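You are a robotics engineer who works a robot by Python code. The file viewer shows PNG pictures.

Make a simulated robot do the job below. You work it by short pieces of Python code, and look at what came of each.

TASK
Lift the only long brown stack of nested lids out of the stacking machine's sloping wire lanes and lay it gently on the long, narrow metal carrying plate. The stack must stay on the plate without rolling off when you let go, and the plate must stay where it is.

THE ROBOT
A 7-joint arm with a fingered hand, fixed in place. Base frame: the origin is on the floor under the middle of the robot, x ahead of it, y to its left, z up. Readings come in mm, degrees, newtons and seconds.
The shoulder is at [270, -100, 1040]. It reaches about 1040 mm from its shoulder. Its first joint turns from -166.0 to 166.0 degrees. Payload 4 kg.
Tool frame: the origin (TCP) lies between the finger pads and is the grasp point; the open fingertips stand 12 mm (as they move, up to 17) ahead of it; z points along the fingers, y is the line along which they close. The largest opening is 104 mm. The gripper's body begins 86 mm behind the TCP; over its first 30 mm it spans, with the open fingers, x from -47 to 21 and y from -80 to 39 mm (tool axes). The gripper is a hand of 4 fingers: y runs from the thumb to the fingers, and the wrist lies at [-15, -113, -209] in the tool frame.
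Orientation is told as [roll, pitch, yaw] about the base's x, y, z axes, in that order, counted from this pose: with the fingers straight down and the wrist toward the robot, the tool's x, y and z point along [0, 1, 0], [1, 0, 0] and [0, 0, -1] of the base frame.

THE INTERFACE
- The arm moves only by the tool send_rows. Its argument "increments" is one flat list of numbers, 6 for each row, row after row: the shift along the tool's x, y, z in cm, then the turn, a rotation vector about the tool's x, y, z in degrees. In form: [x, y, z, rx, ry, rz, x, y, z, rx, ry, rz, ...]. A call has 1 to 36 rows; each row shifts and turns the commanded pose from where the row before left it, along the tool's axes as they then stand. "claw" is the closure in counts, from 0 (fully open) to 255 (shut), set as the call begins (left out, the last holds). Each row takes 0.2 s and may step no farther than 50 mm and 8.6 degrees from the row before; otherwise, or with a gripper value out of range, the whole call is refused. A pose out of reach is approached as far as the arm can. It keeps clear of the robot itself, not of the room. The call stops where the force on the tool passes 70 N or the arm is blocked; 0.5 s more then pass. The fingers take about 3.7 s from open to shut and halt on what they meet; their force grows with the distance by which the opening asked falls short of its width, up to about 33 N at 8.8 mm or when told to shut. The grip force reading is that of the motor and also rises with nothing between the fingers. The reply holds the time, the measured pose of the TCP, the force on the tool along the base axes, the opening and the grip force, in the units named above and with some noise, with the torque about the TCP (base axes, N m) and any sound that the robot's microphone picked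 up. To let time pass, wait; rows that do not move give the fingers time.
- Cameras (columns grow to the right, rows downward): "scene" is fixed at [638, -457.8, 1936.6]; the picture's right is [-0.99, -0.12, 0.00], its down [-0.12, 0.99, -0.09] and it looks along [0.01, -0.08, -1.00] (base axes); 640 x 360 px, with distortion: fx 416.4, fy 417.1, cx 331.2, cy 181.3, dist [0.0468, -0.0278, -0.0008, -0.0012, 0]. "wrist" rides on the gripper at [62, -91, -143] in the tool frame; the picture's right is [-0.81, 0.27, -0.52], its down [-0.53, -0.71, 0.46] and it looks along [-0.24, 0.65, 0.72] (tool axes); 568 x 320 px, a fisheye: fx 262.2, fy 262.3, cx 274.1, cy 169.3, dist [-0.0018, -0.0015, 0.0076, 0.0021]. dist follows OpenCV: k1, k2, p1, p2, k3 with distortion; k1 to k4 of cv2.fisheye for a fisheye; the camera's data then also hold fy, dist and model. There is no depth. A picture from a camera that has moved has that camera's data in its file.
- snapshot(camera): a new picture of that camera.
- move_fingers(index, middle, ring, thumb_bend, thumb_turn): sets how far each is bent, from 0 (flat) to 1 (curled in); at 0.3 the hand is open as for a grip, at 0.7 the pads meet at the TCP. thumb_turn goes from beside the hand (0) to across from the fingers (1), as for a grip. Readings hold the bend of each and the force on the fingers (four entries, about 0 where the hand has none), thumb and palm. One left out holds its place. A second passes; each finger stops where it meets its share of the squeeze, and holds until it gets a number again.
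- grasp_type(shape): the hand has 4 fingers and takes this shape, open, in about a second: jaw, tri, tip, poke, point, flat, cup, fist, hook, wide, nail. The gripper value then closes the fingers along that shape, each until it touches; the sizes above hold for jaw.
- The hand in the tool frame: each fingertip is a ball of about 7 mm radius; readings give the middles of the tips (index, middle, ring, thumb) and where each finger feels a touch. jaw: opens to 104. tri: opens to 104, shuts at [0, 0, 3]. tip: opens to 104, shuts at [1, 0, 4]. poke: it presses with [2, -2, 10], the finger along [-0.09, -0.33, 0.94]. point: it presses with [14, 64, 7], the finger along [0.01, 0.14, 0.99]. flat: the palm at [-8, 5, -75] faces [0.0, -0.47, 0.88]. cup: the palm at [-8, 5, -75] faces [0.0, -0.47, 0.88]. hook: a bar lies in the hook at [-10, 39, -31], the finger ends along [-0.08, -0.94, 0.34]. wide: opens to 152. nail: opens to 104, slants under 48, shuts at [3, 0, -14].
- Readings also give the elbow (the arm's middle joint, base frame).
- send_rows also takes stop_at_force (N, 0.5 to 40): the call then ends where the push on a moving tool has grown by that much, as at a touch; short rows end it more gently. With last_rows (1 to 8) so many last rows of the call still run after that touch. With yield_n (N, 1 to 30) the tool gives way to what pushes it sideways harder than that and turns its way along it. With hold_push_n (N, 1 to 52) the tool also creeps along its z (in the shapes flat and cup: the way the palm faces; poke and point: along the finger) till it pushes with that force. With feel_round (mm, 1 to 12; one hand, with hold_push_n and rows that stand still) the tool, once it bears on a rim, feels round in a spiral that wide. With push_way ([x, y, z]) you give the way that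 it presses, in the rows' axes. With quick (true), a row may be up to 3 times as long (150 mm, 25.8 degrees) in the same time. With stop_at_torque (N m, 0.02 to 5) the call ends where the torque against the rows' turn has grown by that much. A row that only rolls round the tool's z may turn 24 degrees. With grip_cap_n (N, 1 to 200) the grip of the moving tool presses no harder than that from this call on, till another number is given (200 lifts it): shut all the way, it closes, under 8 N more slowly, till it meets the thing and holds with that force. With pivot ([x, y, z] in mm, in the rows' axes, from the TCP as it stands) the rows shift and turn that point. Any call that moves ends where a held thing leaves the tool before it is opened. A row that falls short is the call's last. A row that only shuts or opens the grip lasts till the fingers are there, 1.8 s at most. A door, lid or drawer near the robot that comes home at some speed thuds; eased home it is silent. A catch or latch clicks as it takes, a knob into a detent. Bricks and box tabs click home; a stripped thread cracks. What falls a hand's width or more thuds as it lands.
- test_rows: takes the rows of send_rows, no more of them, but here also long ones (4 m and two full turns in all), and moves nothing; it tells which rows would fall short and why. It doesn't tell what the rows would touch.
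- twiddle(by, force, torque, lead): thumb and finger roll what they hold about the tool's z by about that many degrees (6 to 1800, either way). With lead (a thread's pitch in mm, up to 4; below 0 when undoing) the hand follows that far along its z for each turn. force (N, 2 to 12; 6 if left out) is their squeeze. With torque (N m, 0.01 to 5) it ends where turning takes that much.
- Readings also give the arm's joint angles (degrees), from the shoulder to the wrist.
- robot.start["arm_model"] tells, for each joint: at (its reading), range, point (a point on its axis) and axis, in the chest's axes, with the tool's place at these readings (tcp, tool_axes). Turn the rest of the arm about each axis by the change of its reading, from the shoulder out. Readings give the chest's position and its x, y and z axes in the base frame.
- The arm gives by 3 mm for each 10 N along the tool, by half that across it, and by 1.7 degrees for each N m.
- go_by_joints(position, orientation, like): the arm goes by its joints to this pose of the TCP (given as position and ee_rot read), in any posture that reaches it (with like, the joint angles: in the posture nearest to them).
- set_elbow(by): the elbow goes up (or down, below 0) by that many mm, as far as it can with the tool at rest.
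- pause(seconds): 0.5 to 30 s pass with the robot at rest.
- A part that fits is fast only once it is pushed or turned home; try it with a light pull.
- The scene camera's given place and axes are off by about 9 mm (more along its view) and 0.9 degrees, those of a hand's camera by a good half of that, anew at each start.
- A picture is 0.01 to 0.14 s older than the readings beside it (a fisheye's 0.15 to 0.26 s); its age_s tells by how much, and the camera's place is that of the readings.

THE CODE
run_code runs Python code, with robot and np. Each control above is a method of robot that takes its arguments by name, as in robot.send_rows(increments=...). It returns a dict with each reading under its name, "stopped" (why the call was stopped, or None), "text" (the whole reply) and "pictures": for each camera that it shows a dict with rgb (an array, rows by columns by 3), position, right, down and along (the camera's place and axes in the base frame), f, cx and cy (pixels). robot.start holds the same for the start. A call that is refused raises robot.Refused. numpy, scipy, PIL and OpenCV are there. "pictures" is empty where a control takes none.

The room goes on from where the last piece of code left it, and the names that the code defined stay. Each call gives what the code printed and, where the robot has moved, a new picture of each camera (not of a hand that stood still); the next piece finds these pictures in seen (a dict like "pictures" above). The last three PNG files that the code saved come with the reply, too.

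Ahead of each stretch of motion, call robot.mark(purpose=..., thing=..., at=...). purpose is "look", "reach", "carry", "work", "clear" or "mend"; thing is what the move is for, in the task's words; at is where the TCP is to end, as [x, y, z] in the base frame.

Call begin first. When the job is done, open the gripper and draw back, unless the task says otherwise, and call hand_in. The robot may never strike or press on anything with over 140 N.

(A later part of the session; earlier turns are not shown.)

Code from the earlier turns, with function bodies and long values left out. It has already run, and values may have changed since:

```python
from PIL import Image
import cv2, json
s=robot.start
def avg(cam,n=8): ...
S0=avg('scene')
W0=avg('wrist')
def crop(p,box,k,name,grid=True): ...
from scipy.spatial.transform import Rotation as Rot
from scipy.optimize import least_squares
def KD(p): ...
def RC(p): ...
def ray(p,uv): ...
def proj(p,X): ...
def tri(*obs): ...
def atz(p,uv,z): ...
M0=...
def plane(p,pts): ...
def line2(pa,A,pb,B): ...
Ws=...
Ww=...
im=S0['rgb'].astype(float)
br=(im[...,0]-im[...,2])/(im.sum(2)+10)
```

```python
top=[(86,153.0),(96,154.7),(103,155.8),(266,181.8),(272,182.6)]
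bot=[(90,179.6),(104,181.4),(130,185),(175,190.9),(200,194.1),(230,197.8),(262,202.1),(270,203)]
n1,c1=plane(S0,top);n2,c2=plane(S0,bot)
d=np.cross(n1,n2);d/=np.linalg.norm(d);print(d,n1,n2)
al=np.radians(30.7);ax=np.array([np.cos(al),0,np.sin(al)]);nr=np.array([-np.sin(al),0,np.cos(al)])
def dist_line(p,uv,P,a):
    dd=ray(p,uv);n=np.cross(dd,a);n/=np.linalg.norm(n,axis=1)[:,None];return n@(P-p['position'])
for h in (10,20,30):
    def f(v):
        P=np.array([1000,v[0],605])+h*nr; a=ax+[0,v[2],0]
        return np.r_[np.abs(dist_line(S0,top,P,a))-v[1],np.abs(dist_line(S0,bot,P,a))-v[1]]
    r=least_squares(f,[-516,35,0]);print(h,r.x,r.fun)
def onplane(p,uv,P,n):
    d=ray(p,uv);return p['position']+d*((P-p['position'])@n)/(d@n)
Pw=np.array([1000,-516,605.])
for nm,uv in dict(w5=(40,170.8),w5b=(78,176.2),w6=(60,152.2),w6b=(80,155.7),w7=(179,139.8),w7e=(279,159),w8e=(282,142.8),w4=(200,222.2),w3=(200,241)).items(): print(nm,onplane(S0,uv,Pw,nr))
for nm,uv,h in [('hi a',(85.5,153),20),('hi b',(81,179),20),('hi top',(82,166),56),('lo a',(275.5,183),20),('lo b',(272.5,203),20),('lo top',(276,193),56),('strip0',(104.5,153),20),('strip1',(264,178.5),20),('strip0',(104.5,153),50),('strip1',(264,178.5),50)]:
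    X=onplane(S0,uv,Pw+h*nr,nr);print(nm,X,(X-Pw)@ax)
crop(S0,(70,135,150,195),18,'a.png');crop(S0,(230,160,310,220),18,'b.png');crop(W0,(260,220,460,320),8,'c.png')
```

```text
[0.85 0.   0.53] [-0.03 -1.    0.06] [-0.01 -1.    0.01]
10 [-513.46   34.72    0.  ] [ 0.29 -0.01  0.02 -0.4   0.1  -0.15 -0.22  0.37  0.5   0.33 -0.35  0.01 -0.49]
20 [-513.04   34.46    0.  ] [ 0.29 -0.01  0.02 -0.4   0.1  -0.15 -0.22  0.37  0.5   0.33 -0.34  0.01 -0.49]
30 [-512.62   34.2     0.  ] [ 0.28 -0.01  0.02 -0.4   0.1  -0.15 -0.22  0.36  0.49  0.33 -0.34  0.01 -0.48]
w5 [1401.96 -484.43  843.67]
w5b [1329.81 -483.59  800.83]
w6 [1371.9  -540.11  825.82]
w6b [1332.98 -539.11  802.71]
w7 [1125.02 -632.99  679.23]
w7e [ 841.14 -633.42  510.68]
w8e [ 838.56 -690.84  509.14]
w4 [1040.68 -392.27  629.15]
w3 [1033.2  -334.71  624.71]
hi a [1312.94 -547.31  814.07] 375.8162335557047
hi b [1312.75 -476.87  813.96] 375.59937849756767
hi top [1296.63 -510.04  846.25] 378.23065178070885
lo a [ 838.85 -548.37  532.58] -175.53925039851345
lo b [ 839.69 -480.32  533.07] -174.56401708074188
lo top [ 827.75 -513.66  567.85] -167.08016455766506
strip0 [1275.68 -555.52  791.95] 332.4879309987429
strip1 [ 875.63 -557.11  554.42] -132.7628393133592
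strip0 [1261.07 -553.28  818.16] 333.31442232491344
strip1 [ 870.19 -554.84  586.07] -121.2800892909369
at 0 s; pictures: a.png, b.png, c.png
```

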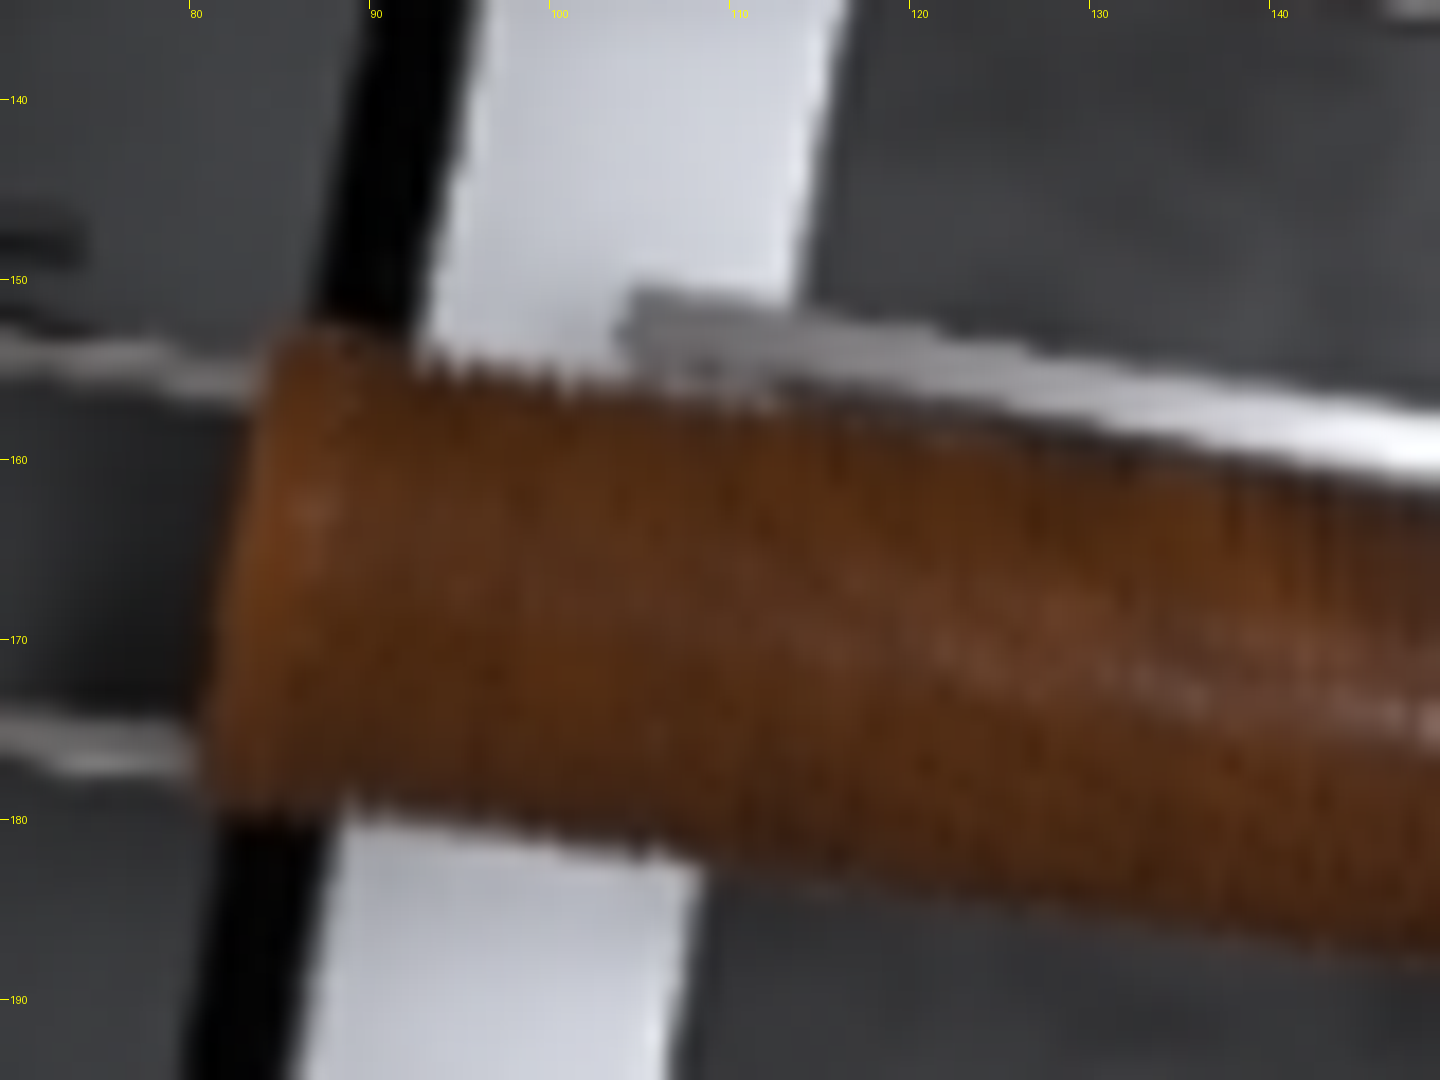

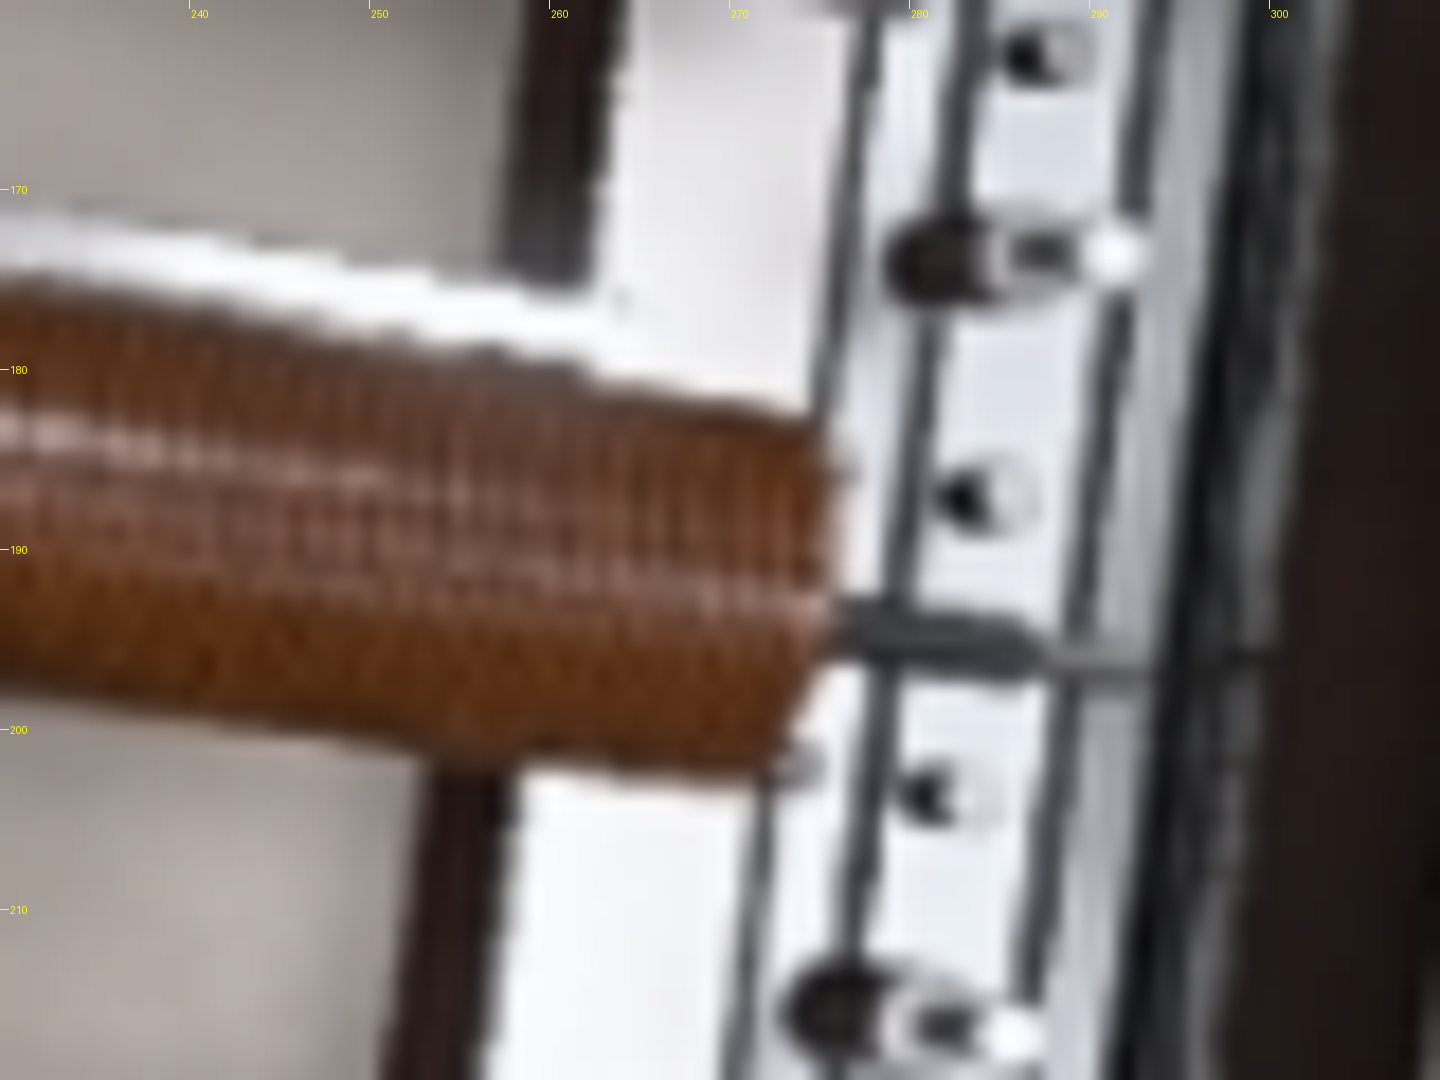

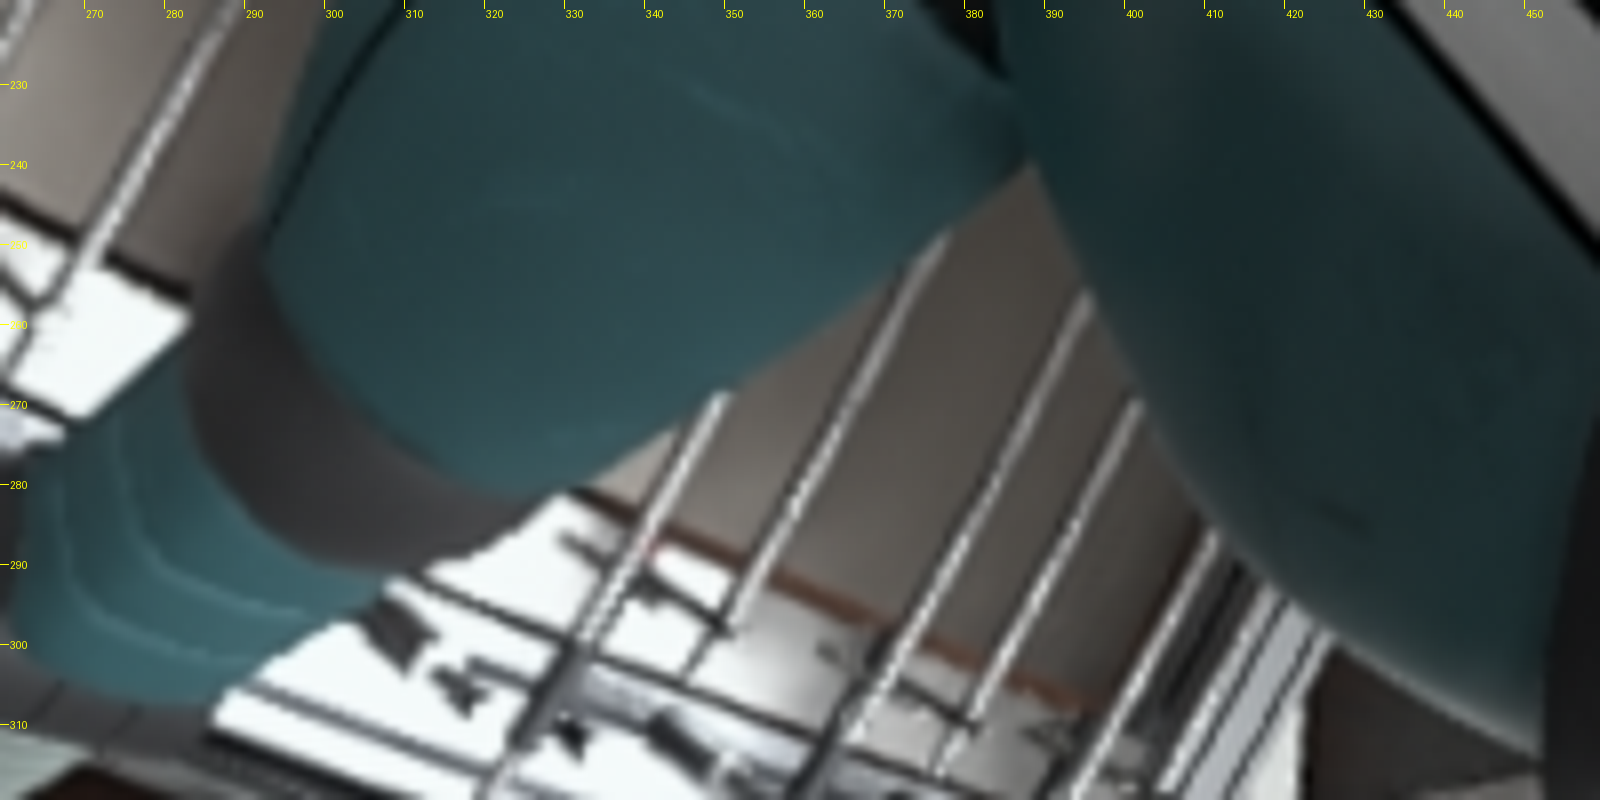

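```python
def liney(pa,A,pb,B):
    n1,c1=plane(pa,A);n2,c2=plane(pb,B);d=np.cross(n1,n2);ang=np.degrees(np.arcsin(np.linalg.norm(d)));d/=np.linalg.norm(d)
    return np.linalg.solve([n1,n2,[0,1,0]],[c1,c2,-200]),d,ang
print(liney(S0,[(336,0),(313,180),(298,305)],W0,[(10,165),(110,253),(180,292),(236,319)]))
print(liney(S0,[(364,0),(353,110),(337.5,228),(327.5,315)],W0,[(20,235),(110,297.5),(148,319)]))
for z in (0,200,400,600): print(z,atz(S0,(298,305),z),atz(W0,(180,292),z),atz(S0,(327.5,315),z),atz(W0,(148,319),z))
print('beam',liney(S0,[(47,0),(19.5,152),(1,258)],W0,[(358,0),(410,46),(469,116)]))
R0=np.array([[0,1,0],[1,0,0],[0,0,-1.]]).T
def Rof(e): return Rot.from_euler('xyz',e,degrees=True).as_matrix()@R0
def eof(R): return Rot.from_matrix(R@R0.T).as_euler('xyz',degrees=True)
def rows_from(P,R,poses):
    out=[]
    for p,r in poses:
        out+=list(R.T@(p-P)/10)+list(np.degrees(Rot.from_matrix(R.T@r).as_rotvec())); P,R=p,r
    return [float(v) for v in out]
def ease(n): 
    t=np.arange(1,n+1)/n; return t*t*(3-2*t)
def seg(P,R,P1,R1,n,e=True,ctrl=None):
    rv=Rot.from_matrix(R.T@R1).as_rotvec(); ts=ease(n) if e else np.arange(1,n+1)/n
    C=(P+P1)/2 if ctrl is None else np.array(ctrl,float)
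    return [((1-t)**2*P+2*t*(1-t)*C+t*t*P1,R@Rot.from_rotvec(rv*t).as_matrix()) for t in ts]
Pc=np.array(s['position']);Rc=Rof(s['ee_rot'])
Rg=np.array([ax,[0,-1,0],-nr]).T
C0=np.array([1000,-513,605])+100*ax+23*nr
print(C0,eof(Rg))
Ppre=C0+140*nr+5*ax
path=seg(Pc,Rc,Ppre,Rg,18)
print(robot.test_rows(increments=rows_from(Pc,Rc,path+[(C0-8*nr+5*ax,Rg)]))['text'])
for i,(p,r) in enumerate(path):
    cam=dict(W0);T=r@Rc.T;cam['position']=p+T@(W0['position']-Pc)
    for k in('right','down','along'):cam[k]=T@W0[k]
    print(i,p,[proj(cam,atz(S0,uv,650)).round() for uv in[(362,306),(401,209),(439,115)]],proj(cam,C0).round())
```

```text
(array([ 729.57, -200.  ,  198.69]), array([ 0.02, -0.94, -0.34]), np.float64(4.68499364999296))
(array([  549.56,  -200.  , -2664.53]), array([ 0.02, -0.1 ,  1.  ]), np.float64(0.5425824745024164))
0 [738.33 -46.14   0.  ] [ 755.61 -323.17    0.  ] [600.06 -18.82   0.  ] [ 596.61 -252.96    0.  ]
200 [727.97 -88.65 200.  ] [ 729.69 -290.15  200.  ] [603.98 -64.15 200.  ] [ 600.3  -233.01  200.  ]
400 [ 717.61 -131.17  400.  ] [ 703.78 -257.13  400.  ] [ 607.89 -109.49  400.  ] [ 603.98 -213.06  400.  ]
600 [ 707.24 -173.68  600.  ] [ 677.86 -224.11  600.  ] [ 611.81 -154.82  600.  ] [ 607.66 -193.11  600.  ]
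beam (array([1354.79, -200.  ,  981.24]), array([-0.  , -1.  ,  0.01]), np.float64(45.790256453286155))
[1074.24 -513.    675.83] [ 30.7   0.  -90. ]
every row is in reach
fingertips at the last pose, as now bent (base frame): [[1088.0, -571.0, 675.0], [1074.0, -572.0, 665.0], [1057.0, -572.0, 660.0], [1082.0, -454.0, 672.0]]
0 [ 711.16 -210.03  930.12] [array([135., 381.]), array([289., 458.]), array([380., 478.])] [355. 187.]
1 [ 718.74 -217.78  926.75] [array([135., 389.]), array([295., 459.]), array([388., 475.])] [351. 182.]
2 [ 730.62 -229.94  921.48] [array([135., 402.]), array([305., 461.]), array([400., 468.])] [343. 176.]
3 [ 746.18 -245.88  914.57] [array([138., 421.]), array([318., 464.]), array([416., 459.])] [334. 169.]
4 [ 764.81 -264.96  906.3 ] [array([145., 444.]), array([335., 466.]), array([434., 447.])] [321. 161.]
5 [ 785.91 -286.56  896.94] [array([158., 473.]), array([356., 466.]), array([453., 432.])] [307. 155.]
6 [ 808.84 -310.04  886.76] [array([179., 505.]), array([380., 465.]), array([472., 413.])] [290. 151.]
7 [ 833.   -334.78  876.03] [array([210., 538.]), array([407., 461.]), array([491., 392.])] [273. 151.]
8 [ 857.78 -360.15  865.03] [array([250., 568.]), array([436., 453.]), array([509., 368.])] [255. 153.]
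9 [ 882.56 -385.52  854.03] [array([299., 591.]), array([464., 441.]), array([524., 343.])] [239. 160.]
10 [ 906.72 -410.26  843.31] [array([353., 604.]), array([492., 426.]), array([537., 316.])] [225. 171.]
11 [ 929.66 -433.74  833.12] [array([408., 606.]), array([517., 407.]), array([546., 290.])] [215. 185.]
12 [ 950.75 -455.34  823.76] [array([458., 598.]), array([539., 386.]), array([553., 265.])] [209. 201.]
13 [ 969.39 -474.42  815.49] [array([502., 582.]), array([556., 365.]), array([558., 242.])] [206. 218.]
14 [ 984.95 -490.36  808.58] [array([535., 564.]), array([569., 346.]), array([560., 223.])] [208. 233.]
15 [ 996.83 -502.52  803.31] [array([559., 548.]), array([578., 331.]), array([561., 208.])] [211. 245.]
16 [1004.4  -510.27  799.94] [array([574., 536.]), array([583., 321.]), array([562., 198.])] [214. 254.]
17 [1007.07 -513.    798.76] [array([578., 531.]), array([584., 317.]), array([562., 195.])] [215. 256.]
at 0 s; pictures: scene, wrist
```

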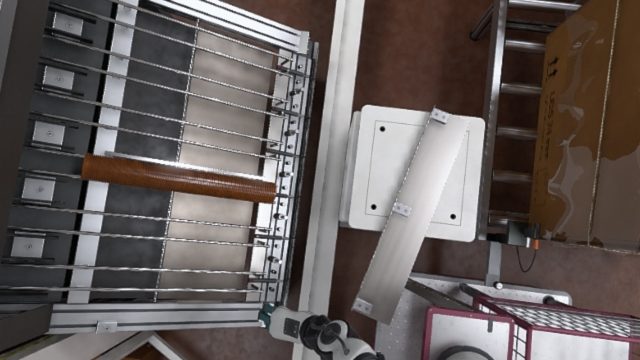

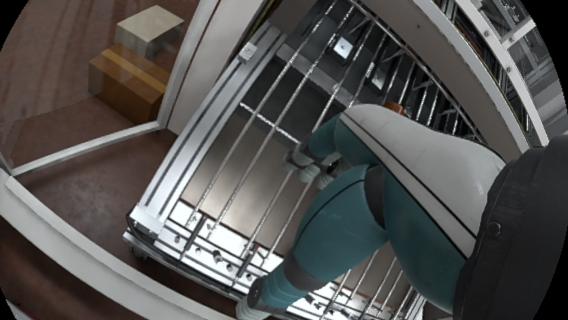

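```python
def go(poses,**kw):
    global Pc,Rc,last
    last=robot.send_rows(increments=rows_from(Pc,Rc,poses),**kw)
    Pc,Rc=poses[-1]
    if last['stopped']: Pc,Rc=np.array(last['position'],float),Rof(last['ee_rot'])
    print(last['text']);print('cmd',Pc,eof(Rc));return last
robot.mark(purpose='reach',thing='long brown stack of nested lids',at=[float(v) for v in Ppre])
go(path)
S1=avg('scene');W1=avg('wrist')
crop(W1,(0,0,568,320),3,'a.png',False)
```

```text
time_s: 4.7
position: [1006.3, -512.5, 800.5]
ee_rot: [30.5, -0.1, -89.9]
ft_force: [-0.1, 0.1, -0.3]
moment: [0.04, 0.02, 0.02]
finger_gap: 103.7
finger_force: 0.1
shape: jaw
bend: [0.3, 0.3, 0.3, 0.3, 0.97]
finger forces: [0.1, 0.0, 0.0, 0.0, 0.0, 0.1]
fingertips: [[6.0, 58.3, 3.0], [-11.5, 58.7, 3.9], [-27.7, 58.9, -0.1], [-0.1, -58.6, 1.8]]
joint angles: [5.5, 66.7, -37.2, 74.5, 19.7, 7.0, 71.1]
elbow: [665.6, -160.7, 1179.5]
joints allow a turn about the tool's z of: [70.0, -160.0]
chest position: [271.4, -2.5, 1038.5]
chest axes: [[1.0, 0.0, -0.002], [0.0, 1.0, 0.0014], [0.002, -0.0014, 1.0]]
cmd [1007.07 -513.    798.76] [ 30.7   0.  -90. ]
at 5 s; pictures: scene, wrist, a.png
```

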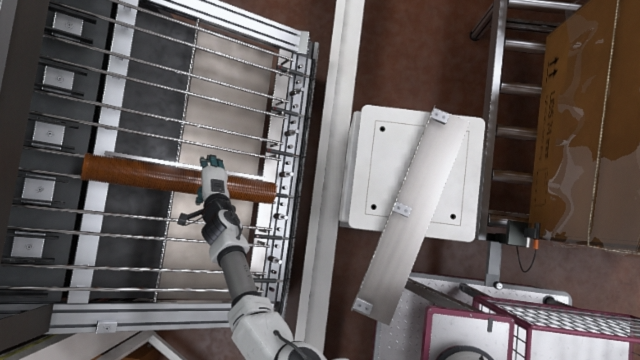

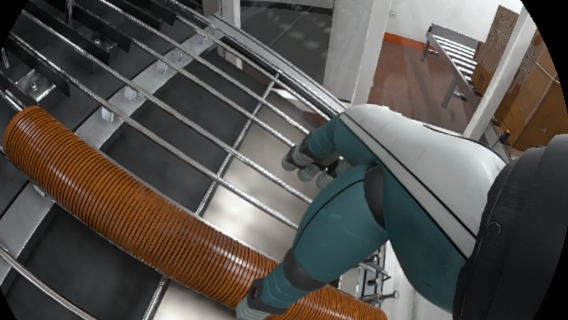

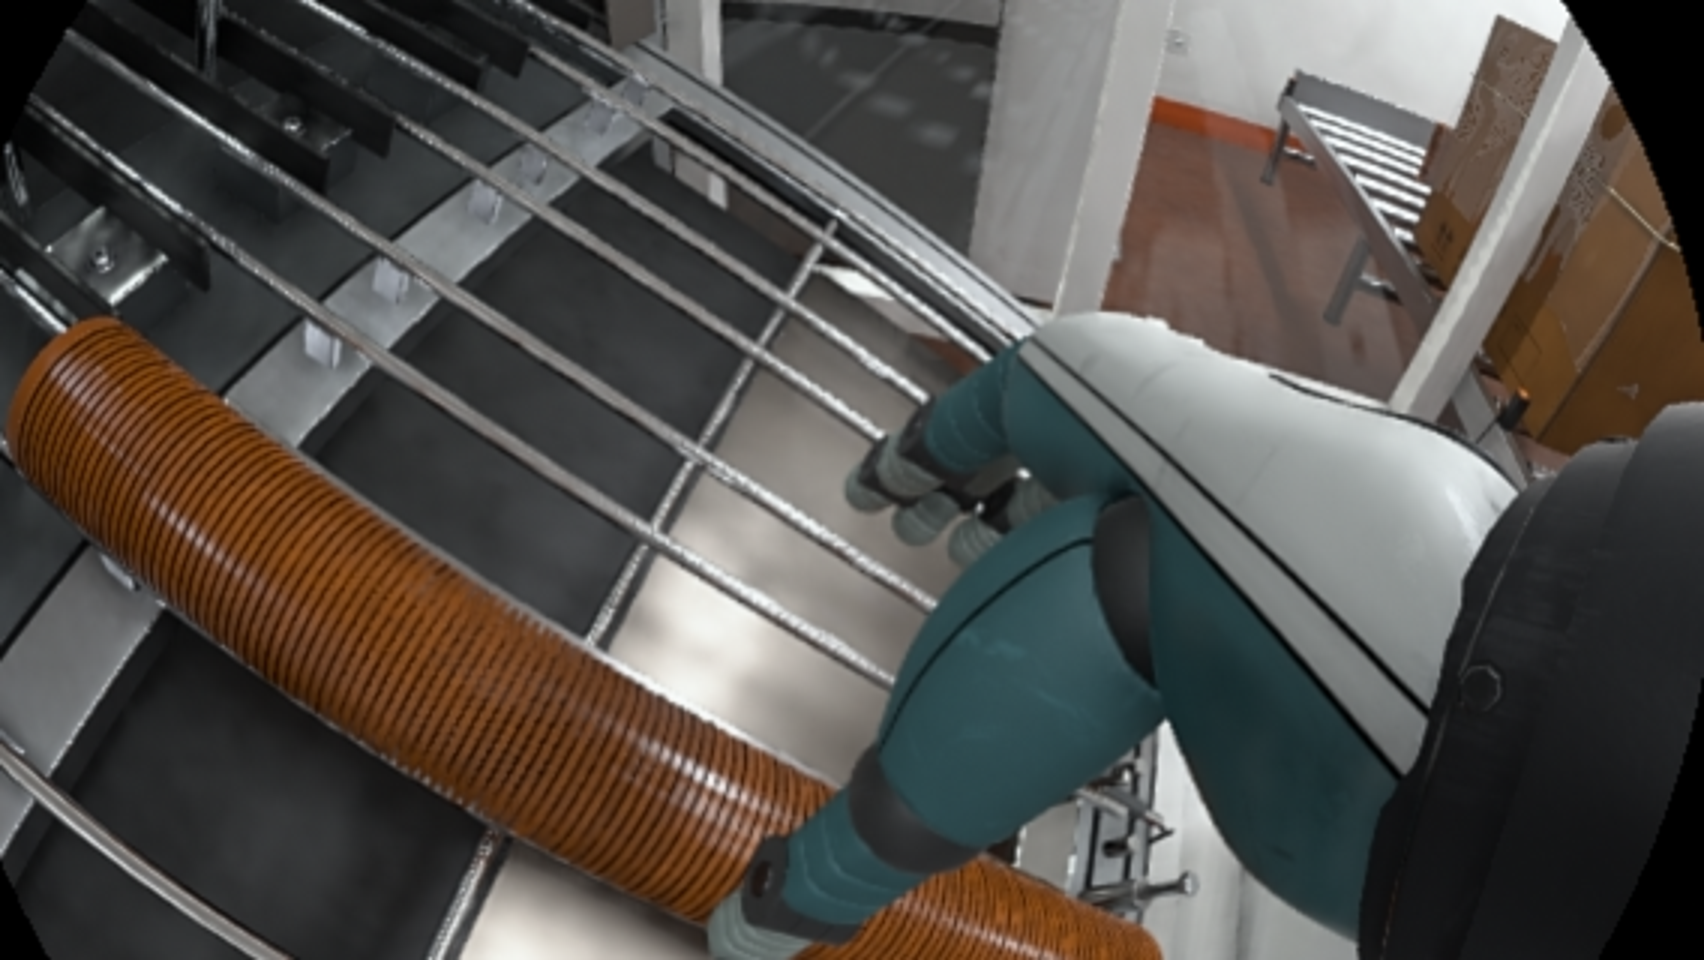

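```python
def virt(p,along,up,f,w,h):
    a=np.array(along,float);a/=np.linalg.norm(a);r=np.cross(a,up);r/=np.linalg.norm(r);d=np.cross(a,r)
    v=dict(position=p['position'],right=r,down=d,along=a,f=f,fy=f,cx=(w-1)/2,cy=(h-1)/2,dist=np.zeros(5),model='radial')
    U,V=np.meshgrid(np.arange(w),np.arange(h));D=((U-v['cx'])[...,None]*r+(V-v['cy'])[...,None]*d+f*a).reshape(-1,3)
    if p['model']=='fisheye': uv=proj(p,p['position']+D)
    else:
        Xc=D@np.linalg.inv(RC(p)).T;x=Xc[:,0]/Xc[:,2];y=Xc[:,1]/Xc[:,2];k1,k2,p1,p2,k3=p['dist'];r2=x*x+y*y;g=1+k1*r2+k2*r2**2
        uv=np.c_[(x*g+2*p1*x*y+p2*(r2+2*x*x))*p['f']+p['cx'],(y*g+p1*(r2+2*y*y)+2*p2*x*y)*p['fy']+p['cy']]
    uv=uv.reshape(h,w,2).astype(np.float32)
    v['rgb']=cv2.remap(p['rgb'],uv[...,0],uv[...,1],cv2.INTER_CUBIC);return v
def show(v,name,step=100):
    from PIL import ImageDraw
    im=Image.fromarray(v['rgb']);d=ImageDraw.Draw(im)
    for x in range(step,im.width,step): d.line([x,0,x,8],fill=(255,255,0)); d.text((x+2,8),str(x),fill=(255,255,0))
    for y in range(step,im.height,step): d.line([0,y,8,y],fill=(255,255,0)); d.text((10,y-5),str(y),fill=(255,255,0))
    im.save(name)
V1=virt(W1,-nr+[0,-.31,0],[0,-1,0],800,1800,800);show(V1,'a.png')
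crop(W1,(0,90,200,260),8,'b.png');crop(S1,(150,130,280,260),9,'c.png')
print(W1['position'])
```

```text
[ 986.1 -419.9  955. ]
at 5 s; pictures: a.png, b.png, c.png
```

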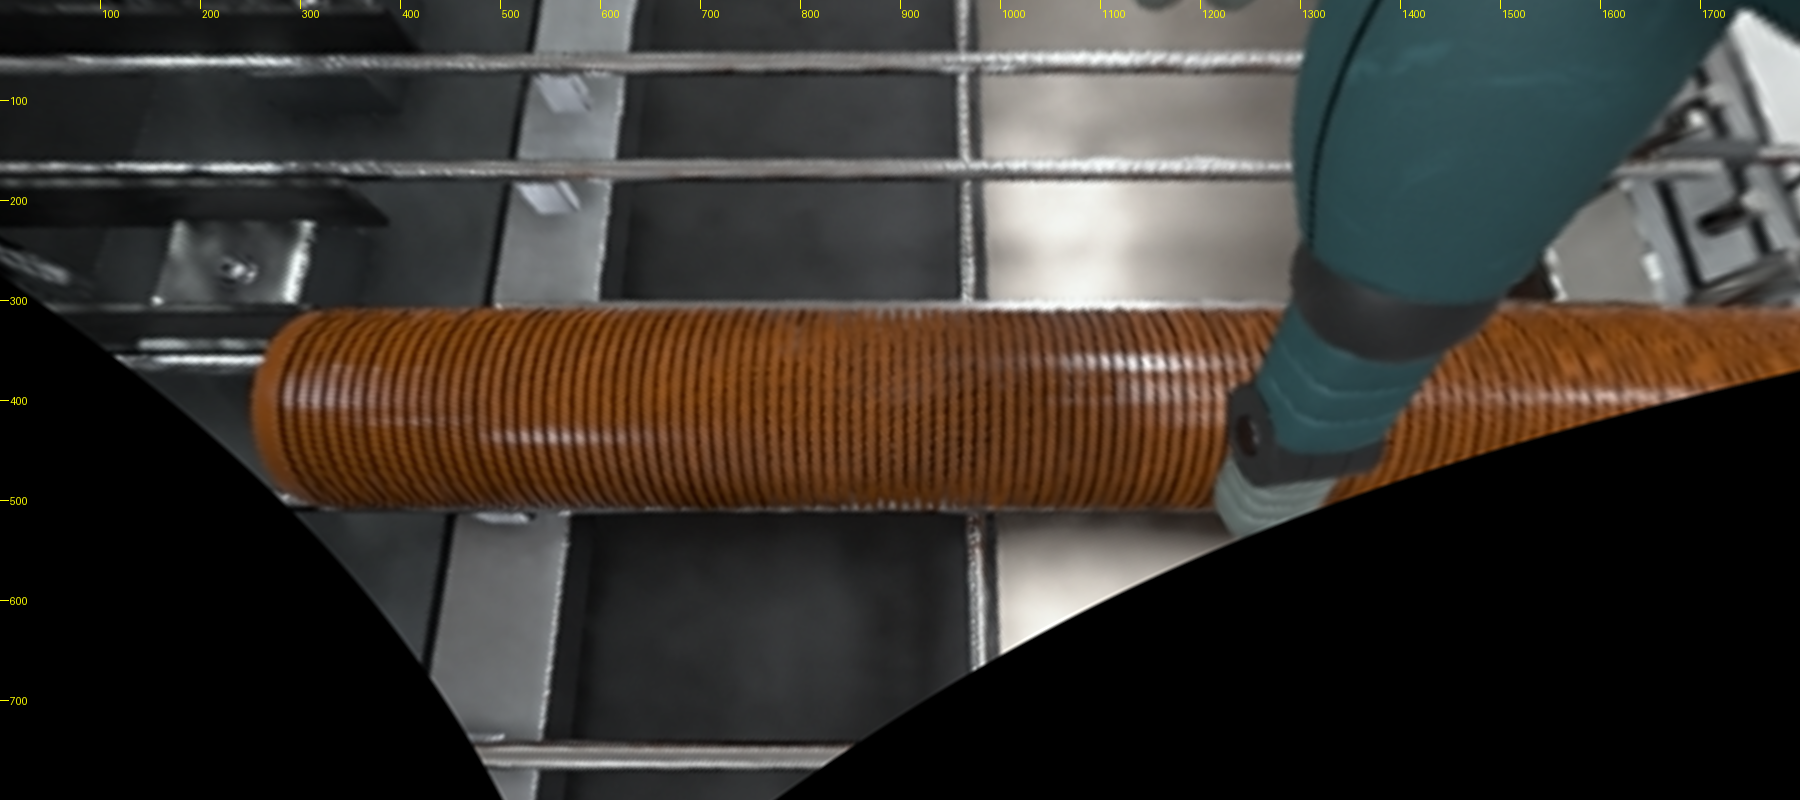

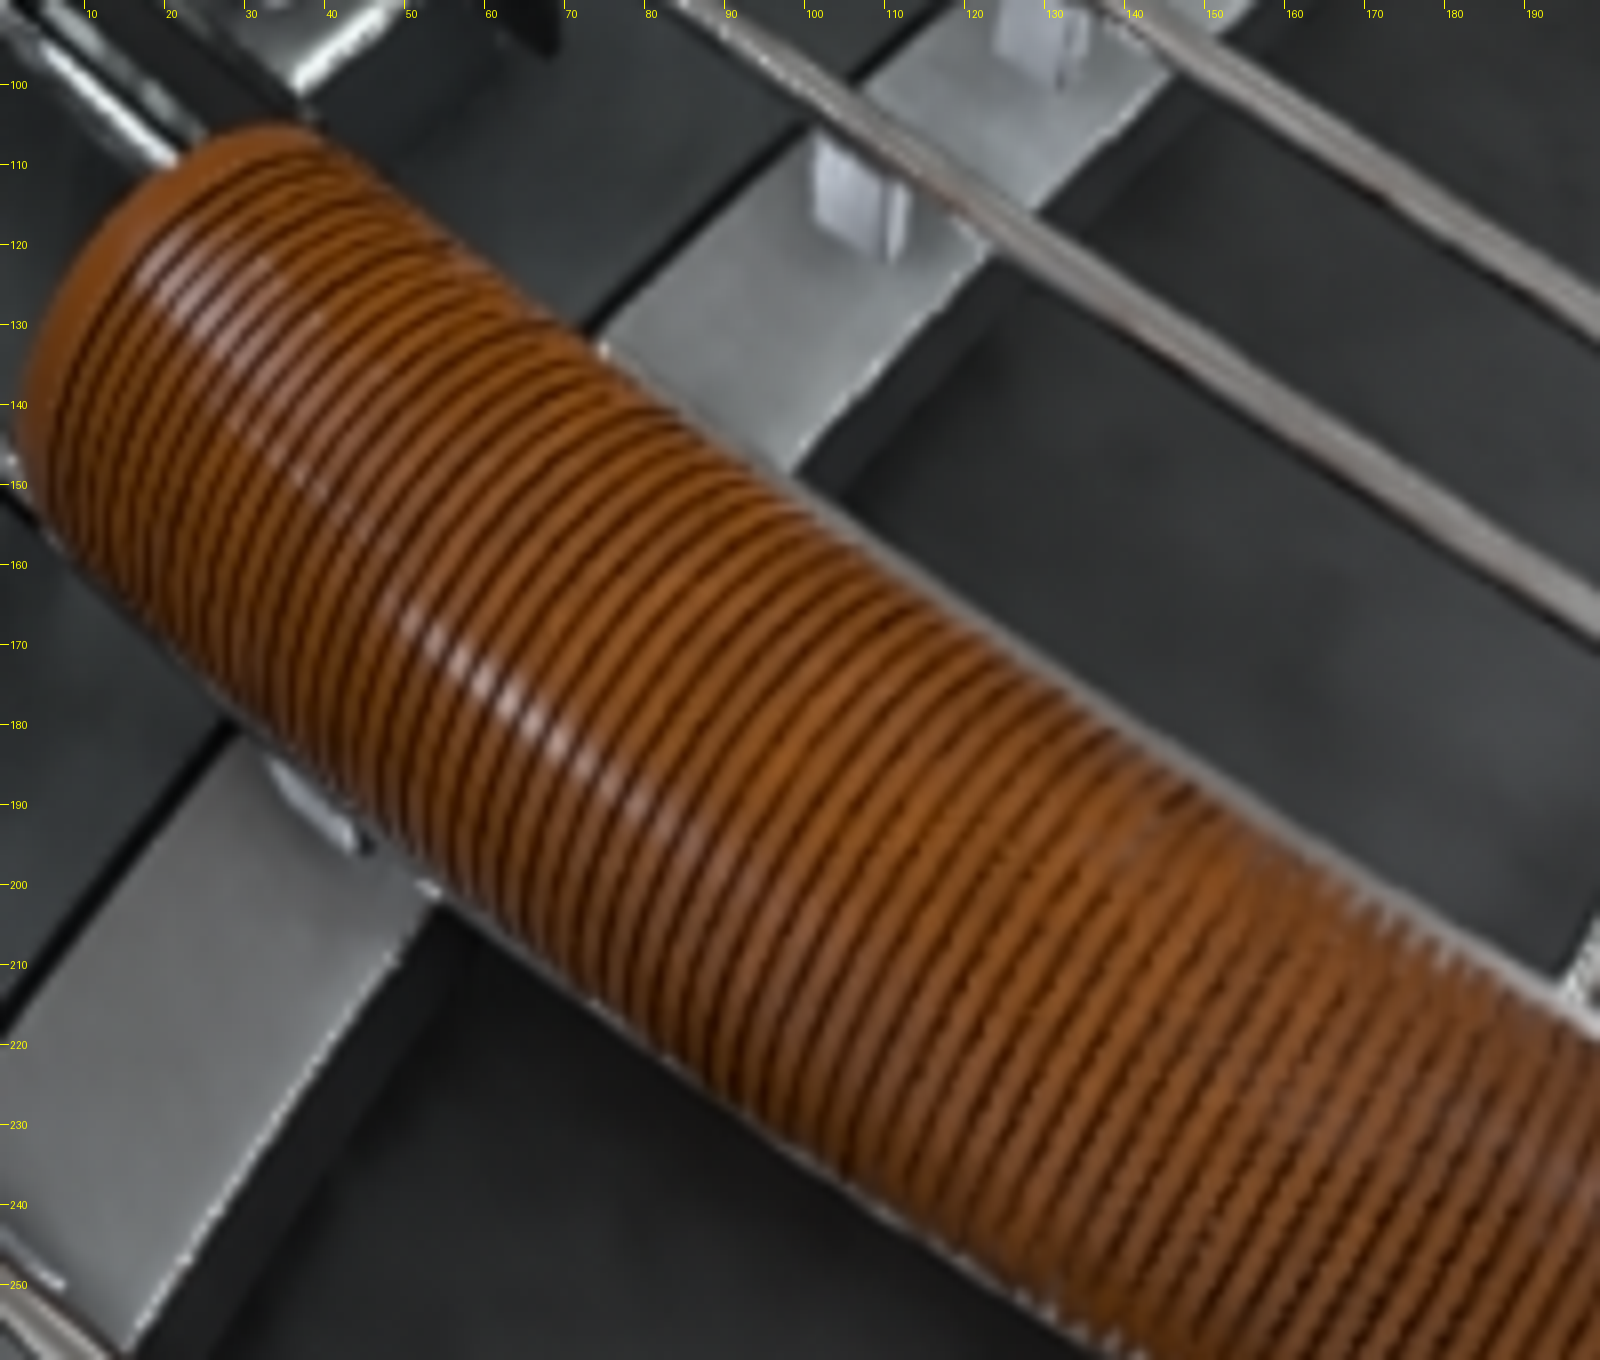

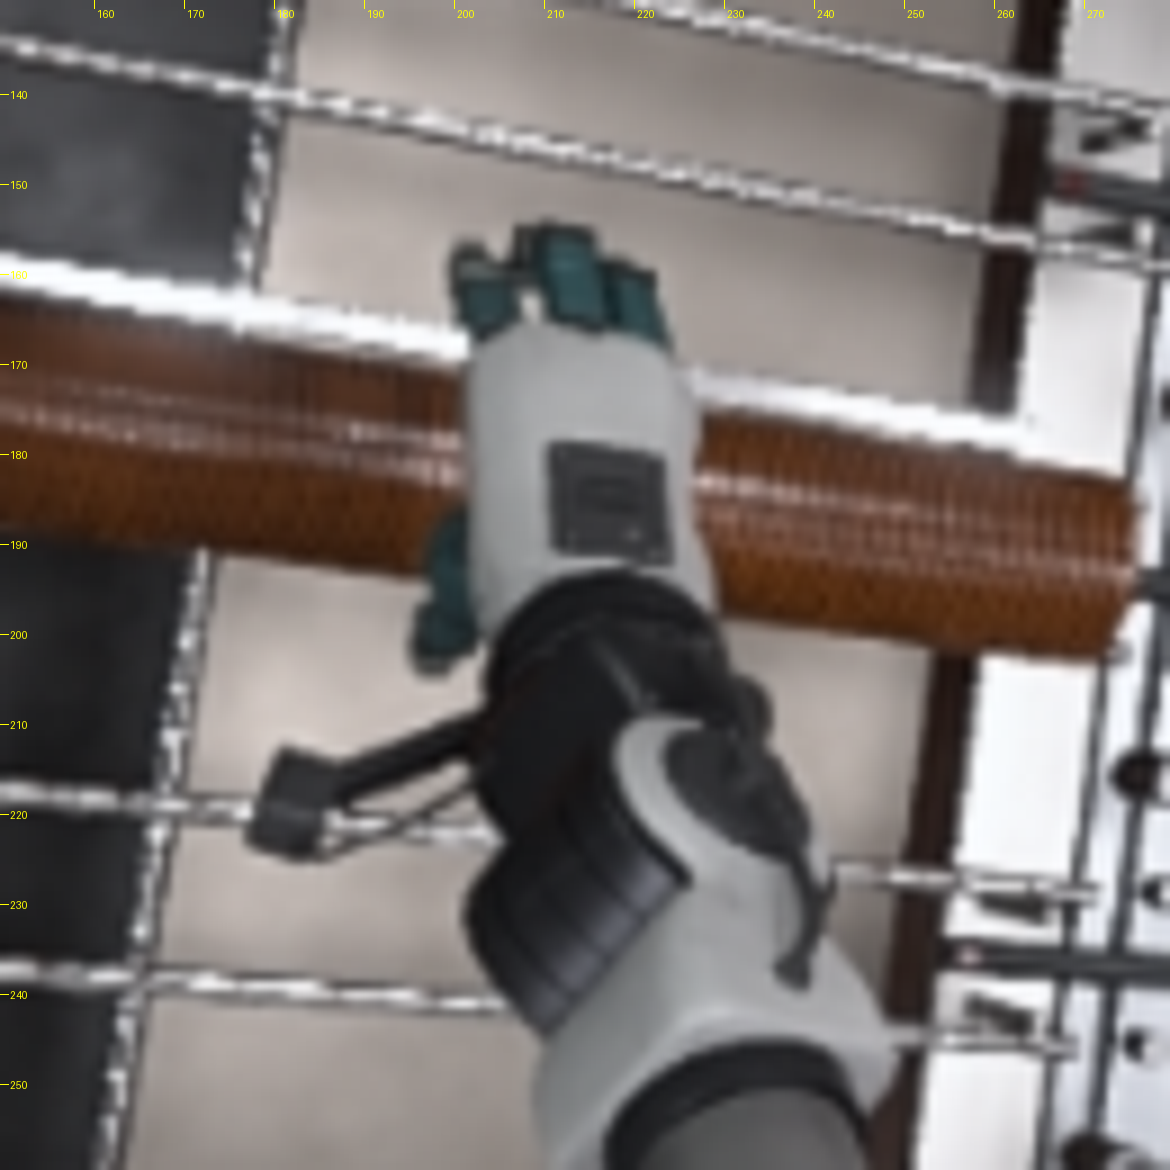

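```python
def yn(X): X=np.array(X); return np.array([X[1],(X-Pw)@nr])
def r2(p,uv):
    d=ray(p,uv);d=np.array([d[1],d@nr]);return yn(p['position']),d/np.linalg.norm(d)
def x2(*obs):
    A=np.zeros((2,2));b=np.zeros(2)
    for p,uv in obs:
        o,d=r2(p,uv);M=np.eye(2)-np.outer(d,d);A+=M;b+=M@o
    return np.linalg.solve(A,b)
print('cam',yn(W1['position']))
print('w4',x2((V1,(700,754)),(W0,(300,196))),x2((S0,(200,222.2)),(W0,(300,196))))
print('w7',x2((V1,(900,167)),(W0,(349,270))),x2((V1,(900,167)),(S0,(179,139.8))))
print('w8',x2((V1,(900,62)),(W0,(370,261))),x2((V1,(900,62)),(S0,(260,138.7))))
print('w6',x2((V1,(200,360)),(W0,(403,93))),x2((V1,(200,360)),(S0,(70,154))))
for nm,uv in dict(w4=(700,754),w4a=(700,741),w4b=(700,768),w5e=(800,512),w6=(200,360),w7=(900,167),w8=(900,62)).items():
    o,d=r2(V1,uv);print(nm,o[0]-d[0]*o[1]/d[1])
print('strip far edge',x2((V1,(800,301)),(S0,(150,157.6))),x2((V1,(800,301)),(S0,(120,152.7))))
o,d1=r2(V1,(800,309));o,d2=r2(V1,(800,507));half=np.arccos(d1@d2)/2;m=(d1+d2)/np.linalg.norm(d1+d2)
for r in (34,35,36,37,38): print(r,o+m*r/np.sin(half))
print('wrist cam in scene',proj(S1,W1['position']))
Rm=Rof(last['ee_rot']);tips=np.array(last['position'])+np.array(last['fingertips'])@Rm.T
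print(proj(S1,tips),proj(W1,tips))
print('blk3',tri((V1,(236,267)),(S0,(49.5,133.3))))
print('blk4',tri((W1,(97.3,41)),(S0,(59.2,78.3))))
crop(W1,(260,110,360,200),12,'a.png');crop(W1,(330,230,430,320),12,'b.png');crop(S0,(250,60,320,190),10,'c.png')
```

```text
cam [-419.9   308.04]
w4 [-385.33   12.69] [-392.08   -3.85]
w7 [-560.84   94.52] [-635.42  -18.45]
w8 [-500.23  212.64] [-691.13  -14.09]
w6 [-516.46   43.48] [-540.93  -23.58]
w4 -383.8444379490997
w4a -388.1047626398287
w4b -379.29840039491575
w5e -469.8955993881986
w6 -532.3244110988056
w7 -623.2390066248445
w8 -679.2712094442093
strip far edge [-566.59  -17.71] [-566.29  -17.04]
34 [-499.11   42.74]
35 [-501.44   34.94]
36 [-503.77   27.14]
37 [-506.1    19.33]
38 [-508.43   11.53]
wrist cam in scene [181.16 214.97]
[[200.14 159.01]
 [206.56 160.  ]
 [212.85 160.87]
 [196.16 201.82]] [[286.57 156.  ]
 [302.53 167.46]
 [319.94 175.23]
 [246.7  296.36]]
blk3 (array([1408.03, -584.84,  826.82]), [1.8, 1.8])
blk4 (array([1408.63, -735.4 ,  827.5 ]), [1.8, 1.8])
at 5 s; pictures: a.png, b.png, c.png
```

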